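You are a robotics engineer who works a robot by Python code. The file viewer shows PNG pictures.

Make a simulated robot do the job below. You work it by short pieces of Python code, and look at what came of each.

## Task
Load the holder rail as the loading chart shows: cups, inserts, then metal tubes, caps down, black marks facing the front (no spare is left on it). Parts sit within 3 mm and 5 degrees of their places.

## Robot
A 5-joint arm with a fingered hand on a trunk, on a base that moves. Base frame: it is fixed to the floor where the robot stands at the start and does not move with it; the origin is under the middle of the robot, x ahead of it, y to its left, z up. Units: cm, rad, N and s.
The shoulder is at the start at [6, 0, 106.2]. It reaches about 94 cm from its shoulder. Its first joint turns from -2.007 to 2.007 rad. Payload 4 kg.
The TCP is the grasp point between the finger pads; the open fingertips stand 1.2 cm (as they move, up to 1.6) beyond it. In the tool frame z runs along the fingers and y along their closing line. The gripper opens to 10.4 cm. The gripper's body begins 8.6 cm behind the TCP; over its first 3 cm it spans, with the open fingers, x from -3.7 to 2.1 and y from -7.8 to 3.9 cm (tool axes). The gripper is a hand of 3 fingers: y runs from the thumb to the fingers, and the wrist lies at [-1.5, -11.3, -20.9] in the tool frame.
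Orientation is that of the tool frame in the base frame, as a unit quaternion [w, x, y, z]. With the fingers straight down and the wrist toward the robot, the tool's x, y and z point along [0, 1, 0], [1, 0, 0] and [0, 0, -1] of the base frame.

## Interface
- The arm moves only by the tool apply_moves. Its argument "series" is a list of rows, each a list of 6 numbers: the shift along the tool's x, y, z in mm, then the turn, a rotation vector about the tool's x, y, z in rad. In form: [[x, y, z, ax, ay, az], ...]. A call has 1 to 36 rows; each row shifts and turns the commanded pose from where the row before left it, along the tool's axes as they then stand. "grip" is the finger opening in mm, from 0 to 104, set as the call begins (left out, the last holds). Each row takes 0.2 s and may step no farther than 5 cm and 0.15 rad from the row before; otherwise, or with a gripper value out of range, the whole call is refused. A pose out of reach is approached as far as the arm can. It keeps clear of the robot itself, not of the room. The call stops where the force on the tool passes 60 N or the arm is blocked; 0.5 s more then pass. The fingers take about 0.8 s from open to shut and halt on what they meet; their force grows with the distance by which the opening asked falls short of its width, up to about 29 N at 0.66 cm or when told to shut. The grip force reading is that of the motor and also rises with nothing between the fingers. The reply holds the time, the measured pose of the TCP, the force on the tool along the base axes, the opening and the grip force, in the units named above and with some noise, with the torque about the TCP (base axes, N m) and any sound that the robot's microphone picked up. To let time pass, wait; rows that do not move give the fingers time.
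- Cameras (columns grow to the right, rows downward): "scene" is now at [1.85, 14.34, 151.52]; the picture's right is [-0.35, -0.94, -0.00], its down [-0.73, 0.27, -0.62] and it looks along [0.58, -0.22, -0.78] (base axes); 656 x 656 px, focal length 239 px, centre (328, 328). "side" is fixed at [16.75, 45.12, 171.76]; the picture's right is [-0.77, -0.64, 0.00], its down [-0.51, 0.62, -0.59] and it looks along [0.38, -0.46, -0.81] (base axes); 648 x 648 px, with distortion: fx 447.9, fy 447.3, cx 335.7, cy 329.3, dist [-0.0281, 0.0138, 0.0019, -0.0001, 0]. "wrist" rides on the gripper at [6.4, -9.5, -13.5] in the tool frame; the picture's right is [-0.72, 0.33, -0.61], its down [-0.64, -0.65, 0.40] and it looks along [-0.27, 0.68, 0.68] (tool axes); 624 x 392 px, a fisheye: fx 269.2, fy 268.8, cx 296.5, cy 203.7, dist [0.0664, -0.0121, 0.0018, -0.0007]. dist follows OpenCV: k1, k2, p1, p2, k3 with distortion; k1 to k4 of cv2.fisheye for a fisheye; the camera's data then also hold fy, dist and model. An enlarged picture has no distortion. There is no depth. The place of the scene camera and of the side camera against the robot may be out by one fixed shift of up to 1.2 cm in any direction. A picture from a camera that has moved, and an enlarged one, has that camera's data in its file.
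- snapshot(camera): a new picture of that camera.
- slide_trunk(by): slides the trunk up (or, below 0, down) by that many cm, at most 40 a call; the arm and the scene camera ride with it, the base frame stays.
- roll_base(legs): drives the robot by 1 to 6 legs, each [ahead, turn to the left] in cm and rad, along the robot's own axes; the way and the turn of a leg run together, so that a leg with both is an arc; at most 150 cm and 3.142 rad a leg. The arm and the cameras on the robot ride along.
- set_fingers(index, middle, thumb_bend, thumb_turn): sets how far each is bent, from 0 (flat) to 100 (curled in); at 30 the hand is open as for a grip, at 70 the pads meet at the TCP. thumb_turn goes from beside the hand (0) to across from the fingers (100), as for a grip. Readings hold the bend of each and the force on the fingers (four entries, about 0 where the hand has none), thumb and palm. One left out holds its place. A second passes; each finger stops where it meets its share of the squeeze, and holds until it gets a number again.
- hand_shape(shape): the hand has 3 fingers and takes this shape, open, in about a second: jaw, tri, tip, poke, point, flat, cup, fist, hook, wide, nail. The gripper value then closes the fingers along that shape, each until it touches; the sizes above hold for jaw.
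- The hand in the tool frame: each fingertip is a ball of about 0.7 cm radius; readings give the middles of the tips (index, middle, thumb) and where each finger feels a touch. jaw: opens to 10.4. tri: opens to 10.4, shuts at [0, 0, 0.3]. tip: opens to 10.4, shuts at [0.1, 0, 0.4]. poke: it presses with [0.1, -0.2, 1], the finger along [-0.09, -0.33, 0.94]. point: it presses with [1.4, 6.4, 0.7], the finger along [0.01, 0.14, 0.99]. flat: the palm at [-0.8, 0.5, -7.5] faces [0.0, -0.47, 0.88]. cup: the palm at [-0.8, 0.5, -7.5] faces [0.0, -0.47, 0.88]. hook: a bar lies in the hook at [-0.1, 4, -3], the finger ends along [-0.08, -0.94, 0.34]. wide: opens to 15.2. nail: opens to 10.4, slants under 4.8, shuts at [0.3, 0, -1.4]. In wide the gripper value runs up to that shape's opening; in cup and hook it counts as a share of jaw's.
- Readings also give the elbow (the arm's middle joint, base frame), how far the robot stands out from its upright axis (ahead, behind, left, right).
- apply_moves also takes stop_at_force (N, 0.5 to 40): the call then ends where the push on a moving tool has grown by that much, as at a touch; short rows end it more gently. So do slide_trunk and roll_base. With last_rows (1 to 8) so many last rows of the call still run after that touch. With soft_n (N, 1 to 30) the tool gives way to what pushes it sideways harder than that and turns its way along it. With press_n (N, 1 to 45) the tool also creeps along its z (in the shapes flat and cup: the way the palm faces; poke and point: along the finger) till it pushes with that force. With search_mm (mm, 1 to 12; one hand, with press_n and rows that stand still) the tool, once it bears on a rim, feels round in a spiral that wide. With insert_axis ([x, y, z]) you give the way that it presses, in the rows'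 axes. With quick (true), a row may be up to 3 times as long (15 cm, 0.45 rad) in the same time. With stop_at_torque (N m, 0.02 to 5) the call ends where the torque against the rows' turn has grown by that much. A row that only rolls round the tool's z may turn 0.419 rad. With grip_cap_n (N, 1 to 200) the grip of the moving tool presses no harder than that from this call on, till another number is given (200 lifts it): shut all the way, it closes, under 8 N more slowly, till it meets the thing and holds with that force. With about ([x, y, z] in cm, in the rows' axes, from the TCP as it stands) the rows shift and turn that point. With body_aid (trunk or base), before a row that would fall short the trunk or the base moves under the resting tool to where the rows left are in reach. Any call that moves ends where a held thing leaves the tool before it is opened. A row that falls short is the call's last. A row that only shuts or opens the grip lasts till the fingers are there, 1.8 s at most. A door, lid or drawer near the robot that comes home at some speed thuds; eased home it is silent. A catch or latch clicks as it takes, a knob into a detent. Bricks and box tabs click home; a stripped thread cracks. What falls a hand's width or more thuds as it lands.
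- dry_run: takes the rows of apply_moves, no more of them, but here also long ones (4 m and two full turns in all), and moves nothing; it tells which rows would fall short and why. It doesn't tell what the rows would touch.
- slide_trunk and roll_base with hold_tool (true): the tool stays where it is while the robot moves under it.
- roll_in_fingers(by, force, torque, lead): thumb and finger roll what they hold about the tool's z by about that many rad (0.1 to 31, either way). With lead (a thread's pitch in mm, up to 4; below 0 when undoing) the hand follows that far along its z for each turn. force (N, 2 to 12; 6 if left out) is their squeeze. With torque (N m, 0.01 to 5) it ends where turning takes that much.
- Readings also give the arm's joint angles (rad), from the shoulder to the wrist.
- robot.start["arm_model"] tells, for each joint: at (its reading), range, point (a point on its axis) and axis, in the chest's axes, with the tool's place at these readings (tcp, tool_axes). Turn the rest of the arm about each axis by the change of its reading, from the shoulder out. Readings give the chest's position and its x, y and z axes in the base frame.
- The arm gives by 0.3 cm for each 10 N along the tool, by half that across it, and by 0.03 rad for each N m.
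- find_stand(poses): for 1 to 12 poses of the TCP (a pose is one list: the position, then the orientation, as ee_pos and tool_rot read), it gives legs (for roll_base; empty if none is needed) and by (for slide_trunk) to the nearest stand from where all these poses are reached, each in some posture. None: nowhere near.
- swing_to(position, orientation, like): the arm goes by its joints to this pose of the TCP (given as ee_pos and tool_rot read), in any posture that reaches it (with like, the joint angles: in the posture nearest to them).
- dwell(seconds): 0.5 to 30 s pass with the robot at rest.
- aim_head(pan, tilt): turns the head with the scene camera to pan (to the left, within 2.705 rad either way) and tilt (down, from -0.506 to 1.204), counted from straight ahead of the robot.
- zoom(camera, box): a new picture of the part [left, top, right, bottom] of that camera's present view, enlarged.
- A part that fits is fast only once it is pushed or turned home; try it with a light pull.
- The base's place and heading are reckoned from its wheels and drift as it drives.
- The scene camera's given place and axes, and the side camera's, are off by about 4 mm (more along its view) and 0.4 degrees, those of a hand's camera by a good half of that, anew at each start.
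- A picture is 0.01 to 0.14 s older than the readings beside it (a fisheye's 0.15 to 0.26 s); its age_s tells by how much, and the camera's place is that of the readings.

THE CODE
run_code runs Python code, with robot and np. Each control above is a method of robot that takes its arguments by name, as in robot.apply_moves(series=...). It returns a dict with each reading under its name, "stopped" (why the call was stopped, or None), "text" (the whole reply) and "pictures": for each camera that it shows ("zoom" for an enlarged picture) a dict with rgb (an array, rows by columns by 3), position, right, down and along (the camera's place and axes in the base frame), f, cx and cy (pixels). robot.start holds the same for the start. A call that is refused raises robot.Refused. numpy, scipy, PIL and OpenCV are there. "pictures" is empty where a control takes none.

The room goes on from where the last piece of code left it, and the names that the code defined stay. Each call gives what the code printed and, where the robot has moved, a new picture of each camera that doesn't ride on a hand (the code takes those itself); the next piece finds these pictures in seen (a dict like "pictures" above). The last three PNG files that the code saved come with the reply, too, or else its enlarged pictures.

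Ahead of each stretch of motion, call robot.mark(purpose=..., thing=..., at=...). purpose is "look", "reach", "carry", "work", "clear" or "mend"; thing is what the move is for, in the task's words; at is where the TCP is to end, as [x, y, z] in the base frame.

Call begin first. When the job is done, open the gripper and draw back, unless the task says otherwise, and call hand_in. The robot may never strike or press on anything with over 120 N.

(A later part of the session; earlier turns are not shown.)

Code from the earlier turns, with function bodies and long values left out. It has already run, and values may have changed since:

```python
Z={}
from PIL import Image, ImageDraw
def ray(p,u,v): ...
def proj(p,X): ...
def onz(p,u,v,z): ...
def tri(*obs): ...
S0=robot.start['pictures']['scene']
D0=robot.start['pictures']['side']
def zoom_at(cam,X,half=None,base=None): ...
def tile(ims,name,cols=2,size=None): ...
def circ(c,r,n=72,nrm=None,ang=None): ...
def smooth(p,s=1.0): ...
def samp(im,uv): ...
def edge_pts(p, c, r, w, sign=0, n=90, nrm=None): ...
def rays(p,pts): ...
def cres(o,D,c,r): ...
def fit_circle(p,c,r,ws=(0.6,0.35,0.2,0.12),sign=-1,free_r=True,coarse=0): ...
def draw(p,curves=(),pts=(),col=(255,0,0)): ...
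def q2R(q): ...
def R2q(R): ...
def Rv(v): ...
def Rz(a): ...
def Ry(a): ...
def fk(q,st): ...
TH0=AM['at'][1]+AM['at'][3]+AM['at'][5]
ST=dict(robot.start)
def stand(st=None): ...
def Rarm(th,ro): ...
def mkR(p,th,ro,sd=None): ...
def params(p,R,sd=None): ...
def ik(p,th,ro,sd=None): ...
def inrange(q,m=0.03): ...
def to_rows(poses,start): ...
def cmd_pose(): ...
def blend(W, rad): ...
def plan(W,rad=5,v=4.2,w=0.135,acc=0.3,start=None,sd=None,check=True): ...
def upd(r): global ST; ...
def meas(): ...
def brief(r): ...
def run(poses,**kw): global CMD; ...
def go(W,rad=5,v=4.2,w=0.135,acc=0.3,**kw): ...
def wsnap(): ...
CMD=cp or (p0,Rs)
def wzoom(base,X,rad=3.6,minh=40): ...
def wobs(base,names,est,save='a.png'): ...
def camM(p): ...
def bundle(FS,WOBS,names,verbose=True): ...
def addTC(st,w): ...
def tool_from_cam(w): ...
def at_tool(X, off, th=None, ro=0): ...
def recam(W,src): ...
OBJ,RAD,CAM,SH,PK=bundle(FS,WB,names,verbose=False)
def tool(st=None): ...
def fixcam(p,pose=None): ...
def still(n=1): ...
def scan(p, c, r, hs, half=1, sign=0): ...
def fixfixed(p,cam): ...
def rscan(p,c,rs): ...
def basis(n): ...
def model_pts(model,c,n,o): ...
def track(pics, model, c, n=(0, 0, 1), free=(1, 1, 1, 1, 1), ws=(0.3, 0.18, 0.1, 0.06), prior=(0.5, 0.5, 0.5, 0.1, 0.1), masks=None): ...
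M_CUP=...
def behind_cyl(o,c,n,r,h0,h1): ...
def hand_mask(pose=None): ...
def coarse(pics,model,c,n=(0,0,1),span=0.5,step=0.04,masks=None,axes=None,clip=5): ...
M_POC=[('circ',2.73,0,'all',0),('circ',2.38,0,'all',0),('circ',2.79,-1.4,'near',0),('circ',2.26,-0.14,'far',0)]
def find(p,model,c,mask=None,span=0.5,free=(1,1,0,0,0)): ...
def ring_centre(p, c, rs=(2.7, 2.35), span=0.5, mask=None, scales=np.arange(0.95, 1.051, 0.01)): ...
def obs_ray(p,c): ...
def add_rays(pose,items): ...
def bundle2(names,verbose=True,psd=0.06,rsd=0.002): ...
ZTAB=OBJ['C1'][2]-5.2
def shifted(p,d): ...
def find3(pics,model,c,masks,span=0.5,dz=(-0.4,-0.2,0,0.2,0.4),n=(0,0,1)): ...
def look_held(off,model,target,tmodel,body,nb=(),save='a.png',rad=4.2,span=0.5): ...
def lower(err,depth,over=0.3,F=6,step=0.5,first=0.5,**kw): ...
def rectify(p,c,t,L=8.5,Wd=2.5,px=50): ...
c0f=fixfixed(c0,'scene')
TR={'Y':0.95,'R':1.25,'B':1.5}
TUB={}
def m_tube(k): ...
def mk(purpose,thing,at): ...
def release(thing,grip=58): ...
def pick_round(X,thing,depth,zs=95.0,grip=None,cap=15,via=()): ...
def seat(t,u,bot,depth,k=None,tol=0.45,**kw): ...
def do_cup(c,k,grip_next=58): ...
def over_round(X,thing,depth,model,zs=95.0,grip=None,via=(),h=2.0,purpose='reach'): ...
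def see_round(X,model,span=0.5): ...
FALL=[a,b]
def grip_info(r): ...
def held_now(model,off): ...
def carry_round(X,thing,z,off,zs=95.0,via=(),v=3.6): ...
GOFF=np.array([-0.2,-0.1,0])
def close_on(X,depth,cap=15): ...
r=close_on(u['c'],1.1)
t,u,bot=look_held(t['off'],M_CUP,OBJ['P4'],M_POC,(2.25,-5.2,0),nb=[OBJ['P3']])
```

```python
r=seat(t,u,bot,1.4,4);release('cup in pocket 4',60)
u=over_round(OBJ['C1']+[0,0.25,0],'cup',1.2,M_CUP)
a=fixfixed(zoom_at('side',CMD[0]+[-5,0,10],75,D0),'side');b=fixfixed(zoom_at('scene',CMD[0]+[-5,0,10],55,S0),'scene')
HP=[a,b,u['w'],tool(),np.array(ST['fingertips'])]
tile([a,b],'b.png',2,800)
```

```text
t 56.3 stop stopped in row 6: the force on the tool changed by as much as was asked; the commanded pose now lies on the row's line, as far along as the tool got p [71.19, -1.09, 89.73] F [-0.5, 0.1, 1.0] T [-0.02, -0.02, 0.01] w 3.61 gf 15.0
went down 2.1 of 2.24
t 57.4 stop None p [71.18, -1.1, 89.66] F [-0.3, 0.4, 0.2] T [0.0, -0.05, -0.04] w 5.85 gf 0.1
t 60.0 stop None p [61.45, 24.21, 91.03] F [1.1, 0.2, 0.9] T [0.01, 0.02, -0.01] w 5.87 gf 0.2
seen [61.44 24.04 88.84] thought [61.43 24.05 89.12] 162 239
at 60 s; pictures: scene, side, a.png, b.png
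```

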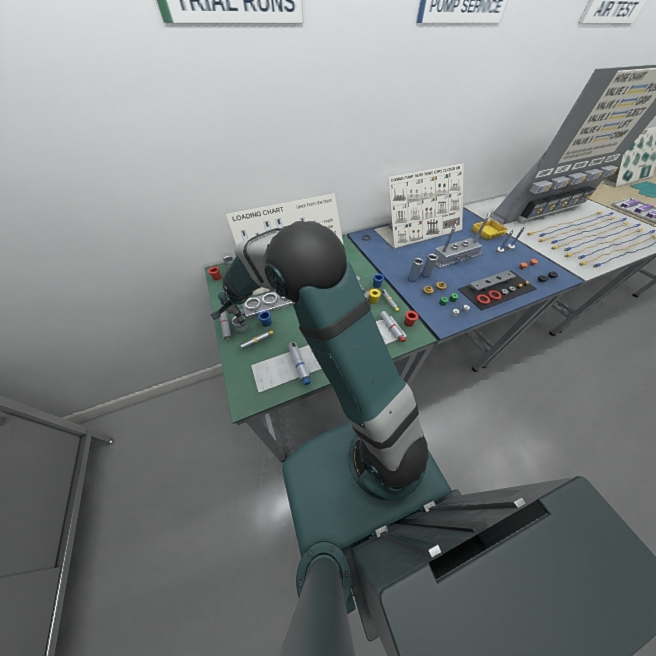

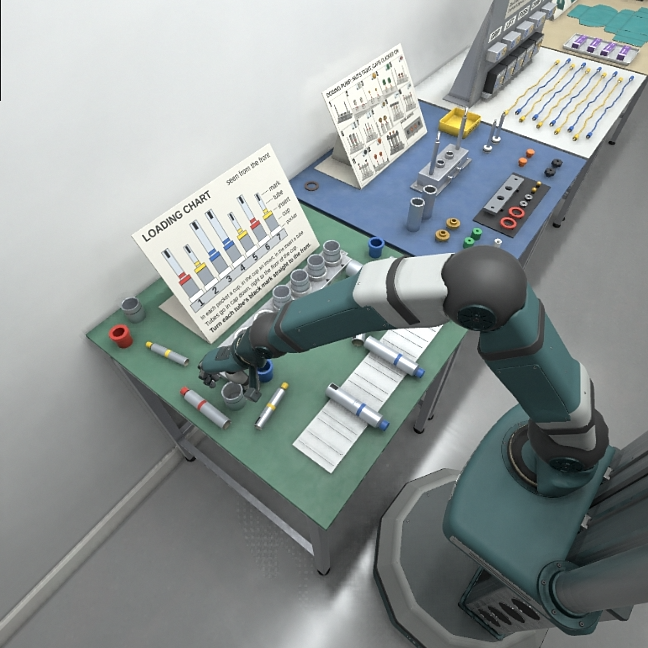

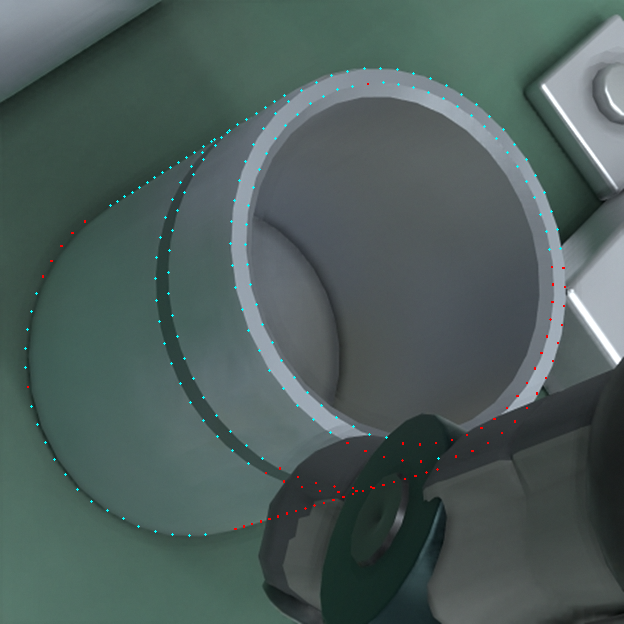

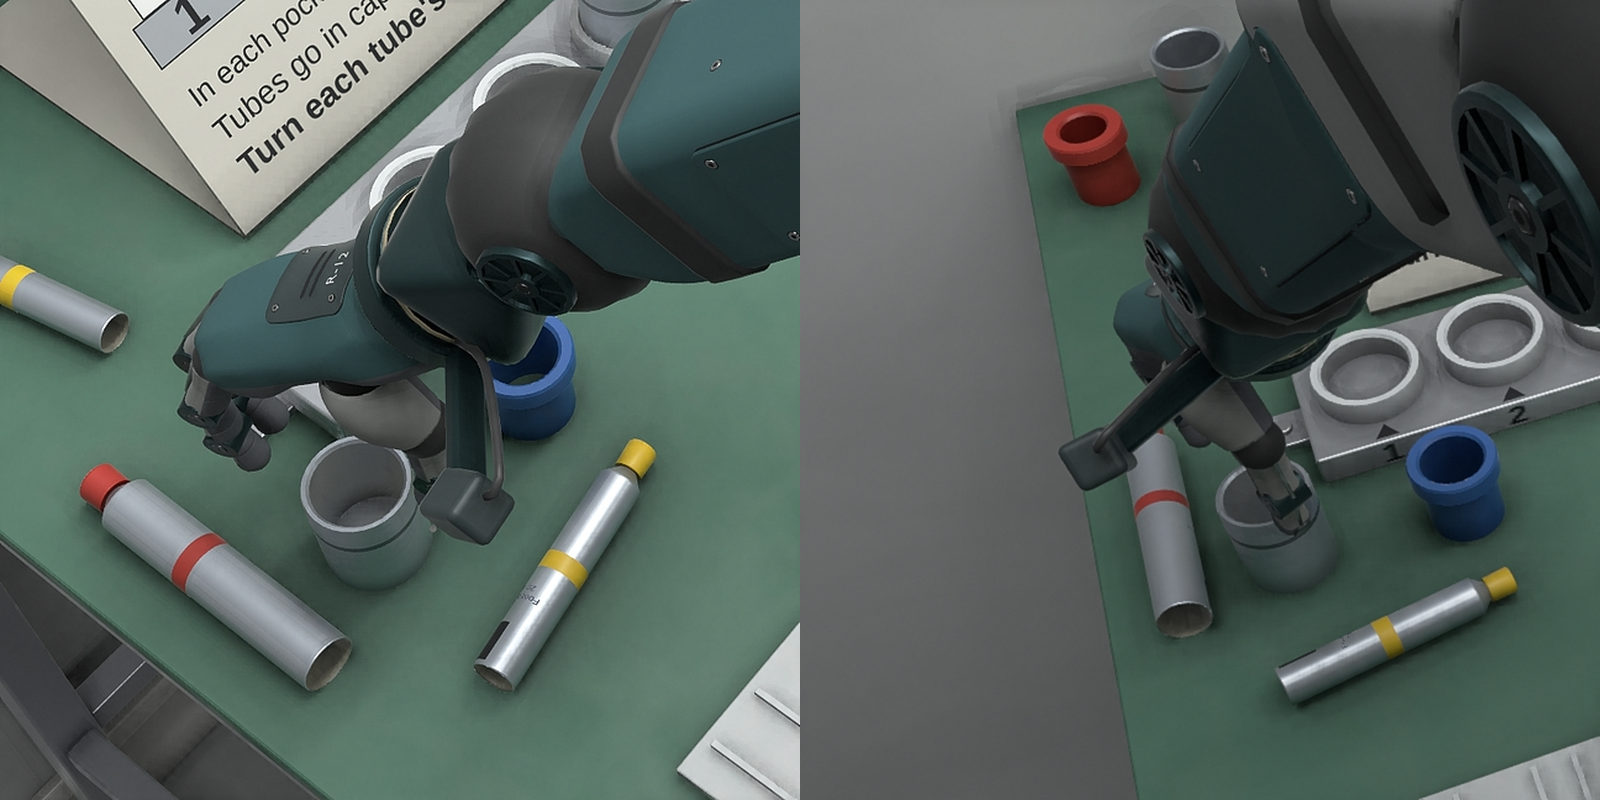

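```python
wz=fixcam(robot.zoom(camera='wrist',box=[220,100,480,360])['pictures']['zoom'])
def hand_caps(w):
    yt=w/2+0.72;k=(10.4-w)/10.4
    C=[]
    for x0,x1 in((0.62,1.35),(-1.1,-1.75)):
        tip=np.array([x0,yt,0.37]);dip=np.array([x0+0.25*(x1-x0),yt+0.55+1.0*k,-1.55+0.55*k]);pip=np.array([x0+0.6*(x1-x0),6.0-2.3*k,-4.4+1.2*k]);mcp=np.array([x1,3.2,-7.9])
        C+=[(tip,dip,0.74),(dip,dip,0.95),(dip,pip,0.85),(pip,mcp,1.0)]
    tip=np.array([0,-yt,0.3]);ip=np.array([0,-yt-0.1-1.0*k,-1.7+0.4*k]);mp=np.array([0.1,-5.0+2.2*k,-5.0+0.4*k]);cm=np.array([0.2,-2.0,-9.0])
    C+=[(tip,ip,0.8),(ip,ip,1.15),(ip,mp,0.95),(mp,mp,1.25),(0.7*mp+0.3*cm,0.15*mp+0.85*cm,1.7)]
    for x in(0.4,-1.9): C+=[([x,2.0,-8.8],[x,-3.8,-12.2],1.9)]
    C+=[([-1.5,-3.2,-11.0],[-1.5,-4.5,-12.0],3.0),([-1.5,-7.0,-15.1],[-1.5,-7.6,-15.9],4.3),([-1.5,-11.3,-20.9],[-1.5,-11.3,-20.9],4.6)]
    C+=[([1.0,-7.0,-15.6],[7.2,-9.9,-14.6],1.0),([7.2,-10.0,-14.4],[7.2,-10.0,-14.4],1.7)]
    return [(np.array(a,float),np.array(b,float),r) for a,b,r in C]
def spheres(w):
    S=[]
    for a,b,r in hand_caps(w):
        n=max(1,int(np.ceil(np.linalg.norm(b-a)/(0.6*r)))+1)
        S+=[[*x,r] for x in np.linspace(a,b,n)]
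    return np.array(S)
def overlay(p,pose,w):
    P,R=pose;im=Image.fromarray(p['rgb']).copy();d=ImageDraw.Draw(im)
    for s in spheres(w):
        c=P+R@s[:3];v=c-p['position']
        if v@p['along']<4 or np.linalg.norm(v)<2*s[3]: continue
        uv=proj(p,circ(c,s[3],24,v));d.line([tuple(x) for x in np.vstack([uv,uv[:1]])],fill=(255,60,60))
    return np.array(im)
tile([overlay(HP[0],HP[3],5.87),overlay(HP[1],HP[3],5.87),overlay(wz,HP[3],5.87),wz],'a.png',2,800)
```

```text
at 60 s; pictures: a.png
```

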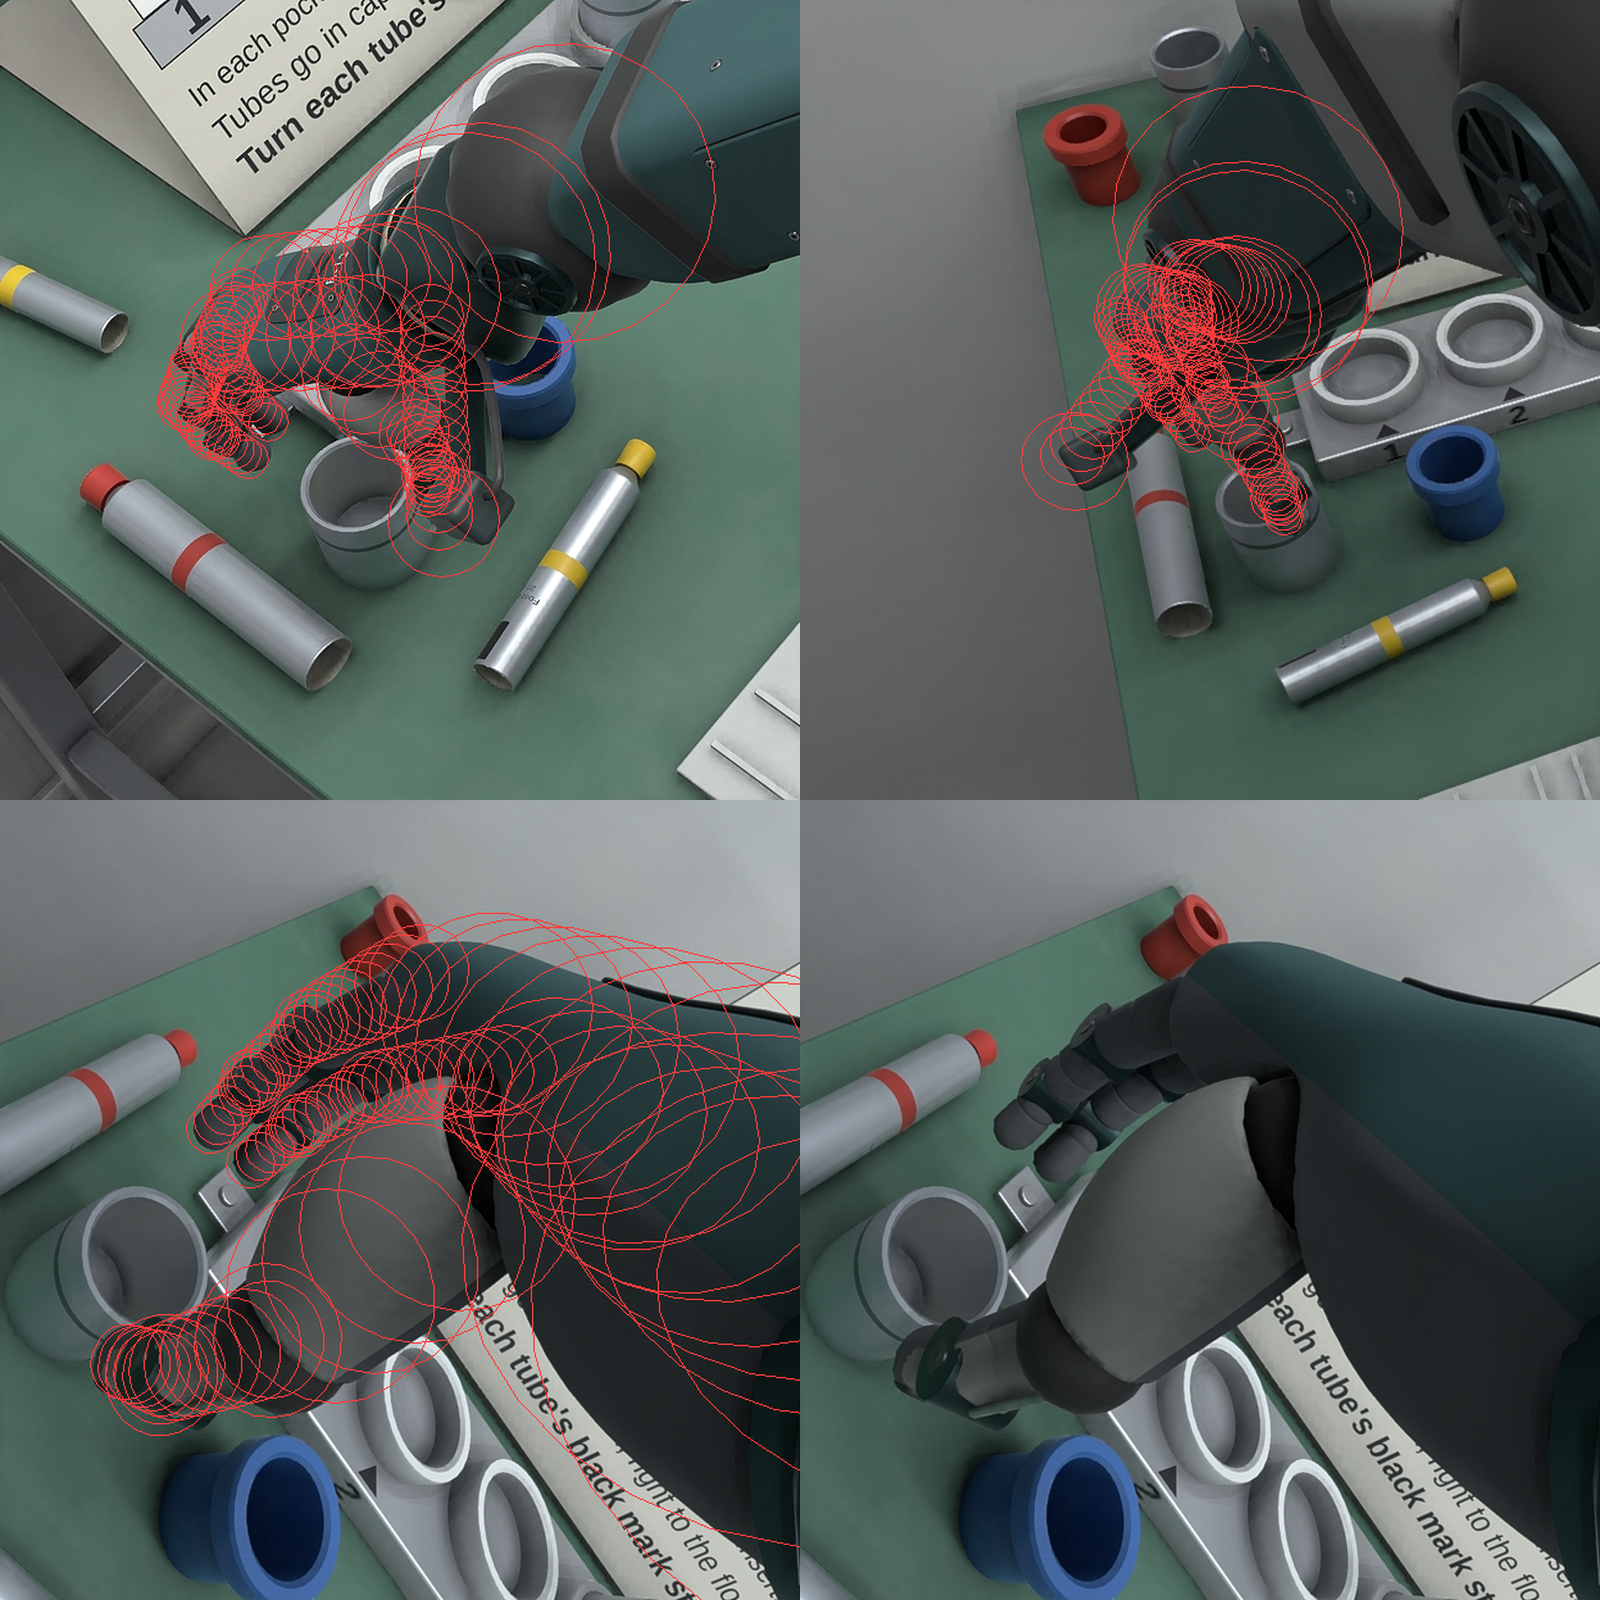

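```python
def held_ok(t,r):
    f=r['finger forces']
    if not(-0.55<t['off'][0]<-0.08 and f[1]>0.2*f[4] and f[4]>9 and t['good']>0.4*t['tot']): raise Exception('check the hold')
GOFF=np.array([-0.2,0.0,0])
r=close_on(u['c'],1.05)
t=held_now(M_CUP,[-0.25,0.1,-1.25]);held_ok(t,r)
carry_round(OBJ['P3']+[0.05,0.05,0],'cup to pocket 3',91.8,t['off'],zs=95)
t,u,bot=look_held(t['off'],M_CUP,OBJ['P3'],M_POC,(2.25,-5.2,0),nb=[OBJ['P2']]);grip_info(ST)
```

```text
t 61.0 stop None p [61.45, 24.33, 87.88] F [0.4, 1.3, -0.4] T [0.02, 0.0, -0.02] w 5.87 gf 0.0
t 62.7 stop None p [61.44, 24.32, 87.9] F [0.2, 0.1, 0.4] T [-0.01, -0.04, 0.01] w 3.75 gf 14.8
[[0.61, 2.37, 0.39], [-1.18, 2.51, 0.34], [0.02, -2.76, 0.34]] [7.6, 4.5, 0.0, 0.0, 12.3, 0.0] [[0.49, 2.0, 0.43], [-0.99, 2.0, 0.44], [0.06, -2.18, 0.33]]
held [-0.21  0.16 -1.4 ] axis in tool [ 0.01  0.01 -1.  ] 136 239
t 65.5 stop stopped in row 12: the held thing left the tool; the commanded pose is now the measured one p [70.2, 6.19, 94.11] F [0.9, -0.1, -0.9] T [-0.03, -0.02, 0.04] w 1.24 gf 0.0
Traceback (most recent call last):
  File "code43", line 8, in <module>
    carry_round(OBJ['P3']+[0.05,0.05,0],'cup to pocket 3',91.8,t['off'],zs=95)
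    ~~~~~~~~~~~^^^^^^^^^^^^^^^^^^^^^^^^^^^^^^^^^^^^^^^^^^^^^^^^^^^^^^^^^^^^^^^
  File "code37", line 5, in carry_round
    if r['stopped']: raise Exception('stopped')
                     ^^^^^^^^^^^^^^^^^^^^^^^^^^
Exception: stopped
at 66 s; pictures: scene, side, a.png
```

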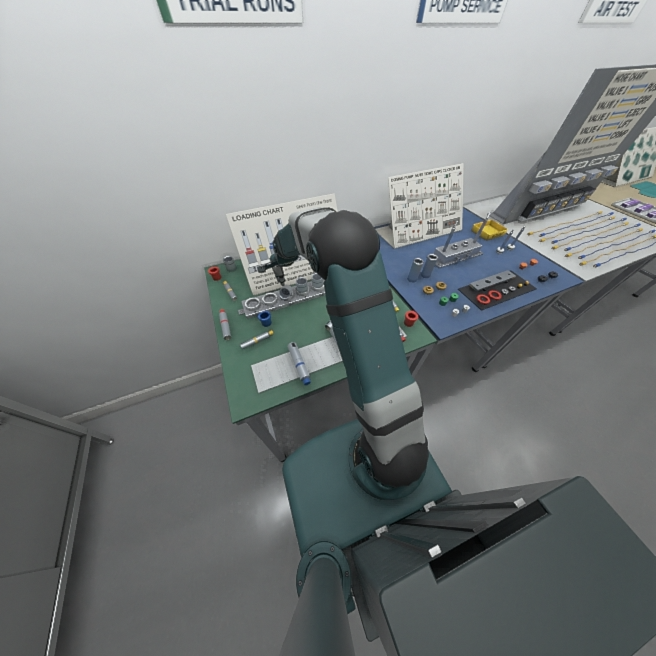

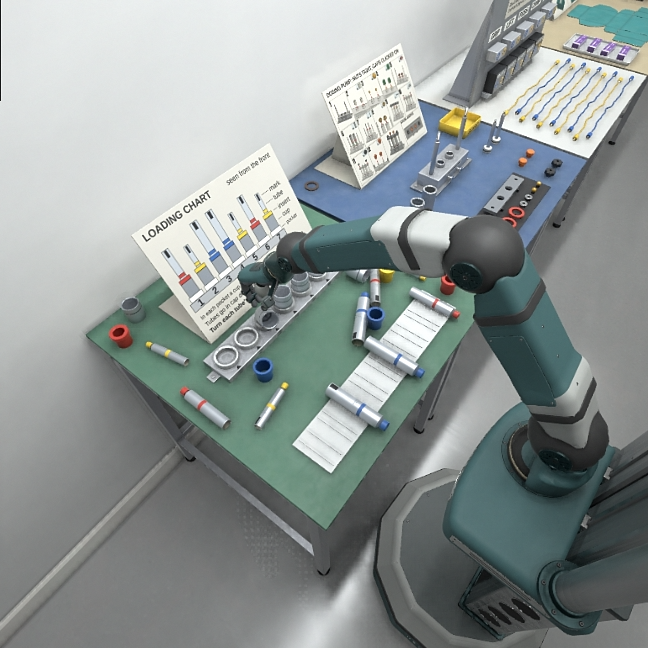

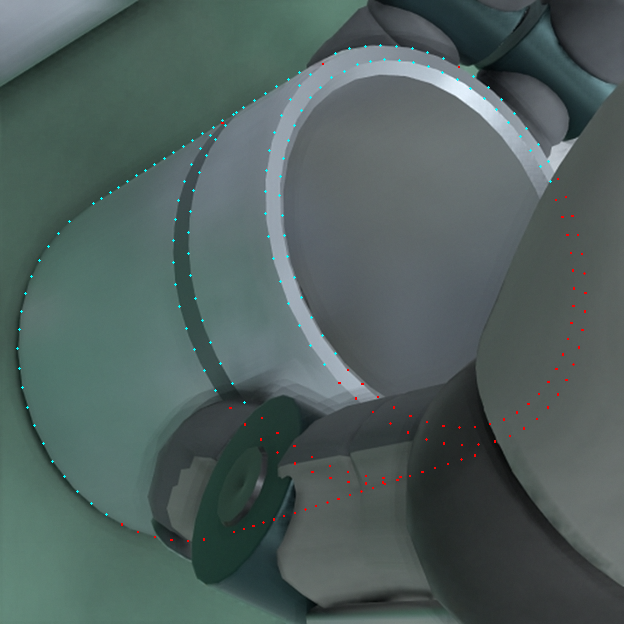

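```python
print(ST['text'])
w=fixcam(wsnap())
a=fixcam(wzoom(w,OBJ['P3']+[0,0,1],7));b=fixfixed(zoom_at('side',OBJ['P3']+[0,1,1],40,D0),'side');c=fixfixed(zoom_at('scene',OBJ['P3']+[0,1,1],28,S0),'scene')
tile([a,b,c],'a.png',2)
Image.fromarray(w['rgb']).resize((1248,784),Image.LANCZOS).save('w.png')
FALL2=[a,b,c]
```

```text
clock: 65.5
ee_pos: [70.2, 6.19, 94.11]
tool_rot: [-0.002, 0.681, 0.732, -0.001]
contact_force: [0.9, -0.1, -0.9]
ft_torque: [-0.03, -0.02, 0.04]
grip_width: 1.24
grip_force: 0.0
shape: jaw
bend: [65.0, 64.0, 65.0, 100.0]
finger forces: [0.0, 0.0, 0.0, 0.1, 0.0, 0.0]
fingertips: [[0.62, 1.36, 0.46], [-1.04, 1.42, 0.42], [-0.03, -1.39, 0.3]]
joint angles: [-0.073, 0.588, 0.0, 1.593, 0.0, 0.318, 0.002]
elbow: [27.75, 1.58, 132.2]
joints allow a turn about the tool's z of: [0.0, 0.0]
trunk travel left (down, up): [-57.5, 41.5]
robot x, y, heading: [0.19, -0.11, -0.004]
stands out: [75.6, 28.6, 32.6, 32.6]
chest position: [-0.01, -0.02, 106.17]
chest axes: [[1.0, 0.0, 0.0001], [0.0, 1.0, -0.0001], [-0.0001, 0.0001, 1.0]]
head pan, tilt: [-0.356, 0.899]
stopped in row 12: the held thing left the tool; the commanded pose is now the measured one
at 66 s; pictures: a.png, w.png
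```

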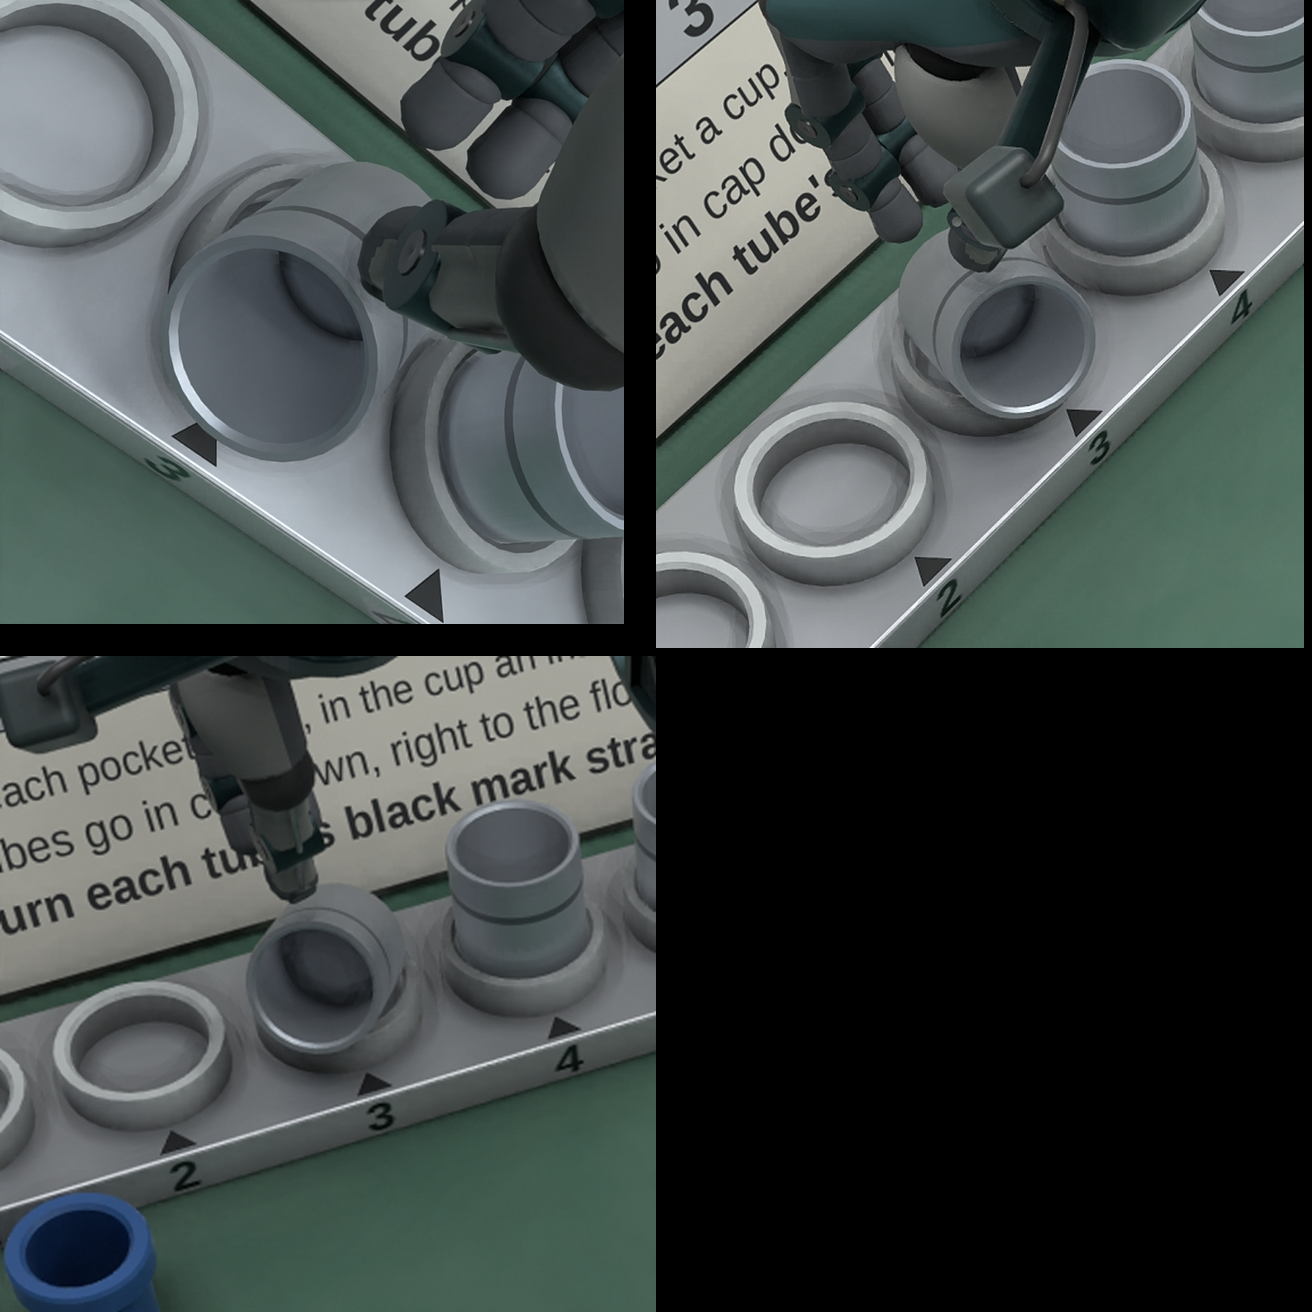

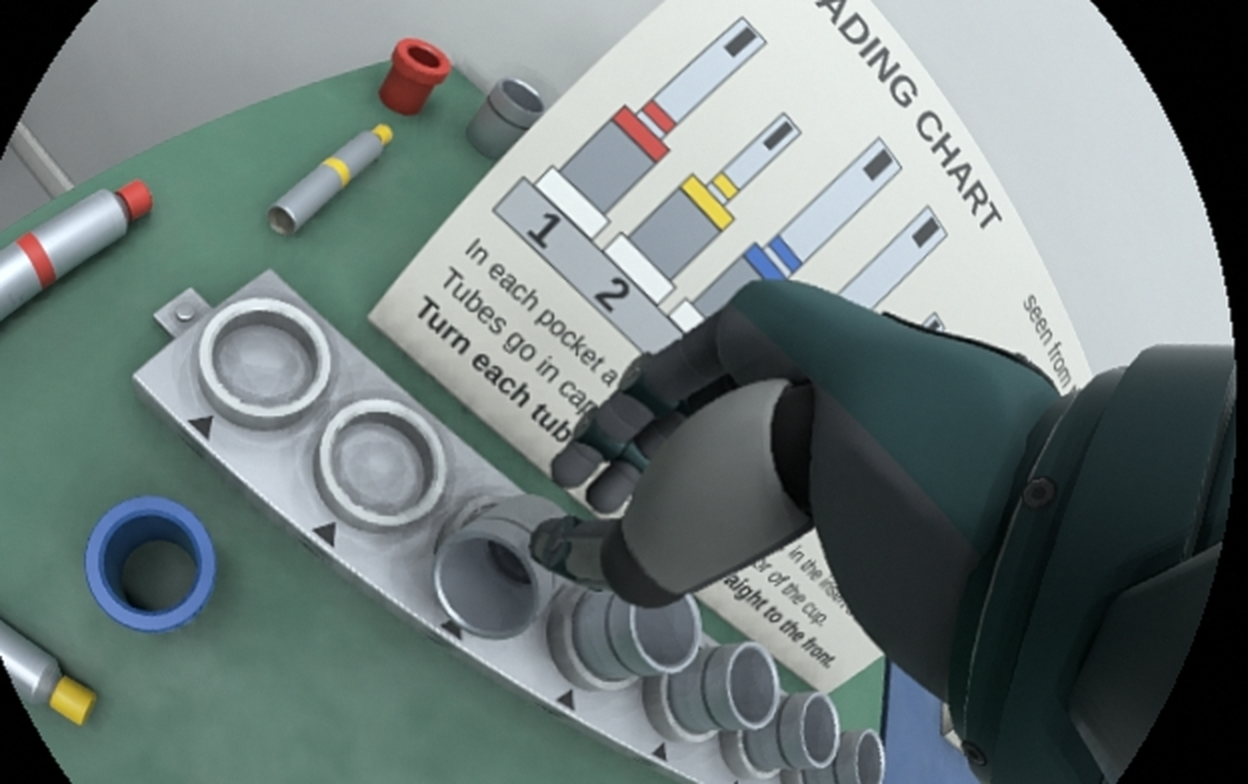

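```python
a,b,c=FALL2
top,e=tri((a,272,347),(b,368,346),(c,313,330));print(top,e)
best=None
for az in(150,160,170,180):
    for el in(25,35,45):
        n=[np.cos(np.radians(el))*np.cos(np.radians(az)),np.cos(np.radians(el))*np.sin(np.radians(az)),np.sin(np.radians(el))]
        u=track([b,c],M_CUP,top,n,ws=(0.3,0.18,0.1,0.06),prior=(.5,.5,.5,.3,.3))
        if best is None or u['good']>best['good']: best=u
print(best['c'],best['n'],best['good'],best['tot'],'bottom',best['c']-5.2*best['n'],OBJ['P3'])
F2=track([a],M_CUP,best['c'],best['n'],masks=[hand_mask()],prior=(.5,.5,.5,.3,.3));print(F2['c'],F2['n'],F2['good'],'bottom',F2['c']-5.2*F2['n'])
v=find3([fixcam(wzoom(w,OBJ['P2']))],M_POC,OBJ['P2'],[None]);print('P2',v['c'],OBJ['P2'])
s=FALL[0]
top=onz(s,213,357,ZTAB+2.2);F1=track([s],M_CUP,top,[-1,-0.08,0],free=(1,1,1,1,1),prior=(.5,.5,.5,.3,.3));print('F1',F1['c'],F1['n'],F1['good'])
A=onz(s,269,524,ZTAB+1.25);B=onz(s,260,295,ZTAB+1.25);print('R2',A,B,np.degrees(np.arctan2(*(B-A)[1::-1])))
tile(best['ims']+F2['ims']+F1['ims'],'a.png',2)
```

```text
[67.85  5.96 89.97] [0.09, 0.1, 0.05]
[67.63  6.02 90.09] [-0.82  0.31  0.49] 420 478 bottom [71.88  4.42 87.56] [70.76  4.97 87.14]
[67.76  6.08 90.17] [-0.82  0.31  0.49] 168 bottom [72.    4.46 87.65]
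P2 [70.53 11.6  87.2 ] [70.43 11.54 87.14]
F1 [ 61.36 -22.41  85.89] [-1.   -0.04  0.01] 218
R2 [ 54.03 -16.89  85.17] [ 62.45 -27.54  85.17] -51.67807143019288
at 66 s; pictures: a.png
```

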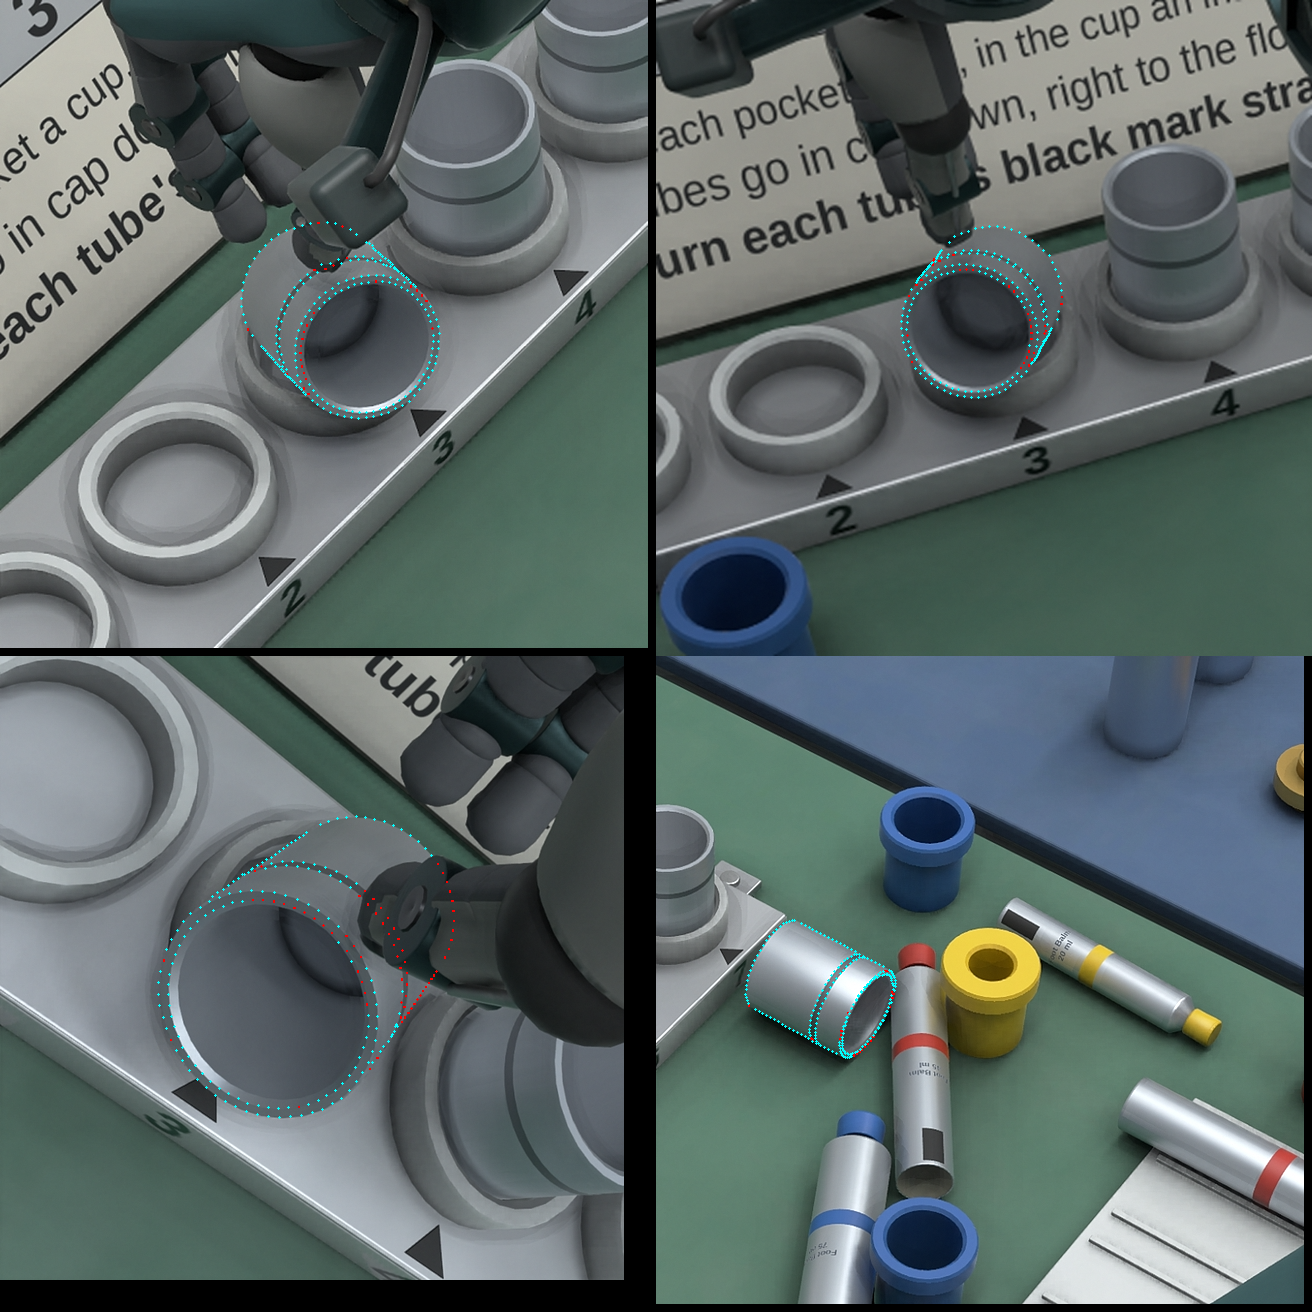

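```python
fx=lambda p,c:fixfixed(p,c)
print(tri((fx(Z['s1'],'side'),387,216),(c0f,160,232)),tri((fx(Z['s4'],'side'),301,414),(fx(Z['c1'],'scene'),221,383)))
CH=[tri((fx(Z['s1'],'side'),387,216),(c0f,160,232))[0],tri((fx(Z['s4'],'side'),301,414),(fx(Z['c1'],'scene'),221,383))[0]]
print('corners',onz(fx(Z['s1'],'side'),17,191,ZTAB),onz(fx(Z['s3'],'side'),372,558,ZTAB),onz(fx(Z['s2'],'side'),645,287,ZTAB),onz(fx(Z['c1'],'scene'),205,176,ZTAB),'foot',onz(fx(Z['s1'],'side'),232,108,ZTAB))
print('rail',onz(fx(Z['s1'],'side'),365,268,85.75),onz(fx(Z['s1'],'side'),441,324,85.75),onz(fx(Z['s4'],'side'),439,470,85.75),onz(fx(Z['s4'],'side'),340,417,85.75))
ct=robot.zoom(camera='side',box=[120,135,330,345])['pictures']['zoom'];cs=robot.zoom(camera='scene',box=[220,185,360,325])['pictures']['zoom']
CH+=[tri((fx(ct,'side'),38,311),(fx(cs,'scene'),27,135))[0],tri((fx(ct,'side'),462,28),(fx(cs,'scene'),538,40))[0]];print(CH)
OBJ['IR1']=onz(fx(Z['s1'],'side'),115,181,88.3);print(OBJ['IR1'])
s2=fixfixed(robot.zoom(camera='side',box=[335,250,445,360])['pictures']['zoom'],'side')
A=onz(s2,134,543,ZTAB+1.5);B=onz(s2,175,255,ZTAB+1.5)
u=track([s2],m_tube('B'),A,(A-B)/np.linalg.norm(A-B),ws=(0.4,0.25,0.15,0.08,0.06));print('B1',u['c'],u['n'],u['good'])
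TUB['B1'].update(end=u['c'],t=-u['n'],c=u['c']-u['n']*7.5)
A=onz(s,269,524,ZTAB+1.25);B=onz(s,260,295,ZTAB+1.25)
u=track([s],m_tube('R'),A,(A-B)/np.linalg.norm(A-B),ws=(0.4,0.25,0.15,0.08,0.06));print('R2',u['c'],u['n'],u['good'])
TUB['R2'].update(end=u['c'],t=-u['n'],c=u['c']-u['n']*6.75)
for n in TUB:
    d=TUB[n];z=ZTAB+TR[n[0]]+(0.42 if n in('B2','B3','R3') else 0)
    if n in('B1','R2','Y3'):
        o=s['position'];sl=lambda X:o+(X-o)*(z-o[2])/(X[2]-o[2]);e=sl(d['end']);c=sl(d['c']);d.update(end=e,c=c,t=(c-e)/np.linalg.norm(c-e))
    d['t'][2]=0;d['t']/=np.linalg.norm(d['t']);d['c'][2]=d['end'][2]=z
    print(n,d['c'],np.degrees(np.arctan2(d['t'][1],d['t'][0])).round(1))
for n,pp,rs in(('IY1',s,(2.1,1.14)),('IB2',s2,(2.1,1.68)),('IB3',s,(2.1,1.68))):
    c,sc,_=ring_centre(pp,OBJ[n],rs,span=1.0);print(n,c,OBJ[n],sc);OBJ[n]=c
o=s['position'];F1['c']=o+(F1['c']-o)*(ZTAB+2.2-o[2])/(F1['c'][2]-o[2]);F1['n'][2]=0;F1['n']/=np.linalg.norm(F1['n']);print(F1['c'],F1['n'])
```

```text
(array([77.29, 17.14, 84.36]), [0.02, 0.02]) (array([ 79.22, -24.49,  84.32]), [0.03, 0.03])
corners [103.    34.83  83.92] [29.53 31.15 83.92] [ 33.35 -38.36  83.92] [106.36 -34.68  83.92] foot [96.58 18.04 83.92]
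rail [73.88 21.93 85.75] [65.64 21.55 85.75] [ 68.21 -25.11  85.75] [ 76.1  -24.79  85.75]
[array([77.29, 17.14, 84.36]), array([ 79.22, -24.49,  84.32]), array([ 91.75,  18.03, 110.51]), array([ 94.04, -23.83, 110.31])]
[93.59 29.85 88.3 ]
B1 [50.31 -4.76 85.1 ] [-0.51  0.86 -0.01] 191
R2 [ 54.1  -16.99  84.8 ] [-0.62  0.79 -0.01] 193
Y1 [82.72 25.71 84.87] 13.4
Y2 [54.51 19.56 84.87] -77.2
Y3 [ 54.95 -32.24  84.87] 179.3
R1 [65.21 29.24 85.17] 2.7
R2 [ 58.12 -22.07  85.17] -51.9
R3 [ 42.78 -26.29  85.59] -177.9
B1 [ 54.04 -11.03  85.42] -59.2
B2 [39.87  8.82 85.84] -177.3
B3 [41.05 -6.37 85.84] -177.4
IY1 [ 57.81 -26.51  88.3 ] [ 57.98 -26.3   88.3 ] 1.006
IB2 [ 50.87 -12.25  88.3 ] [ 50.97 -12.19  88.3 ] 1.002
IB3 [ 65.46 -32.13  88.3 ] [ 65.47 -32.12  88.3 ] 1.004
[ 61.23 -22.23  86.12] [-1.   -0.04  0.  ]
at 66 s; pictures: 259_zoom.png, 260_zoom.png, 261_zoom.png
```

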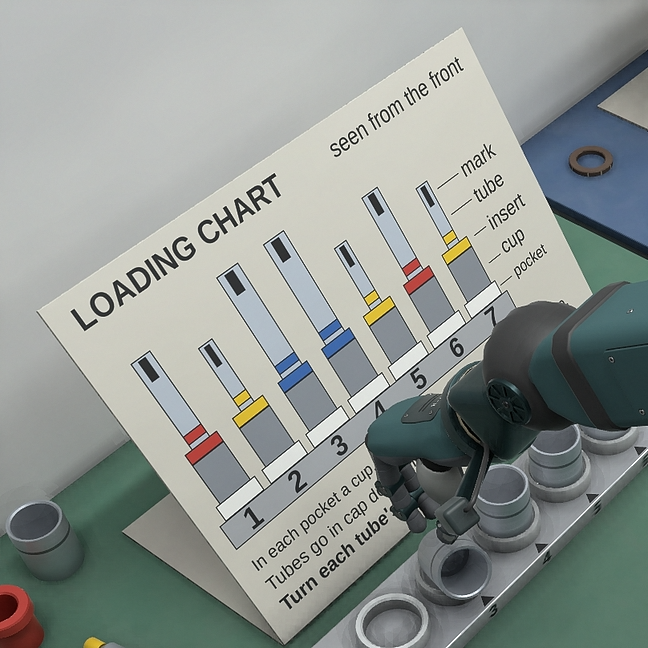

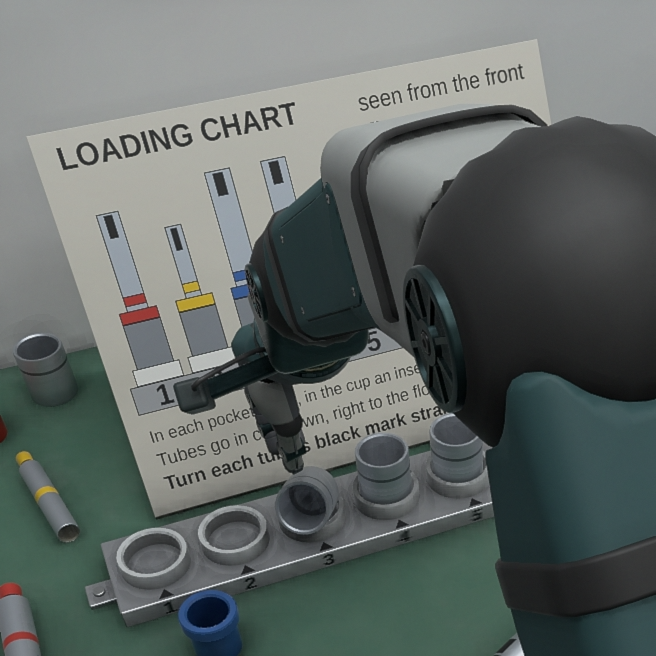

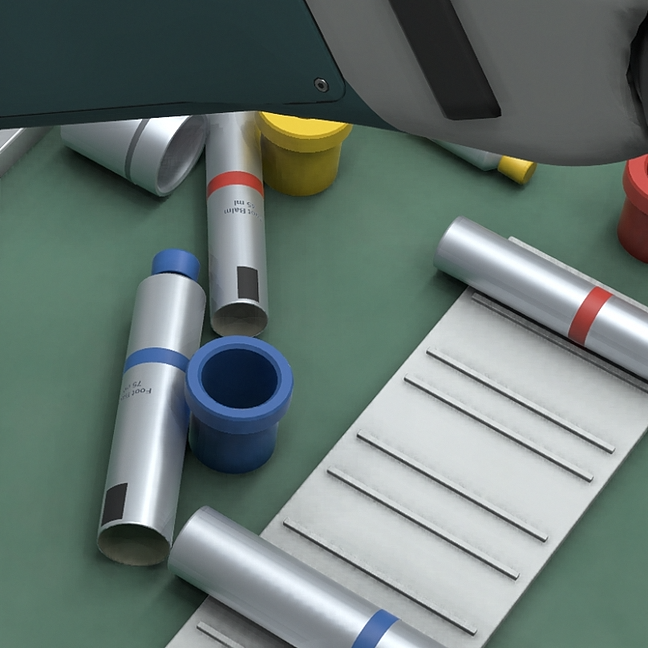

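```python
a=robot.zoom(camera='side',box=[400,0,648,248])['pictures']['zoom']
b=robot.zoom(camera='scene',box=[456,110,656,310])['pictures']['zoom']
c=robot.zoom(camera='side',box=[405,70,515,180])['pictures']['zoom']
d=robot.zoom(camera='side',box=[110,290,440,620])['pictures']['zoom']
tile([a,b,c,d],'a.png')
```

```text
at 66 s; pictures: a.png
```

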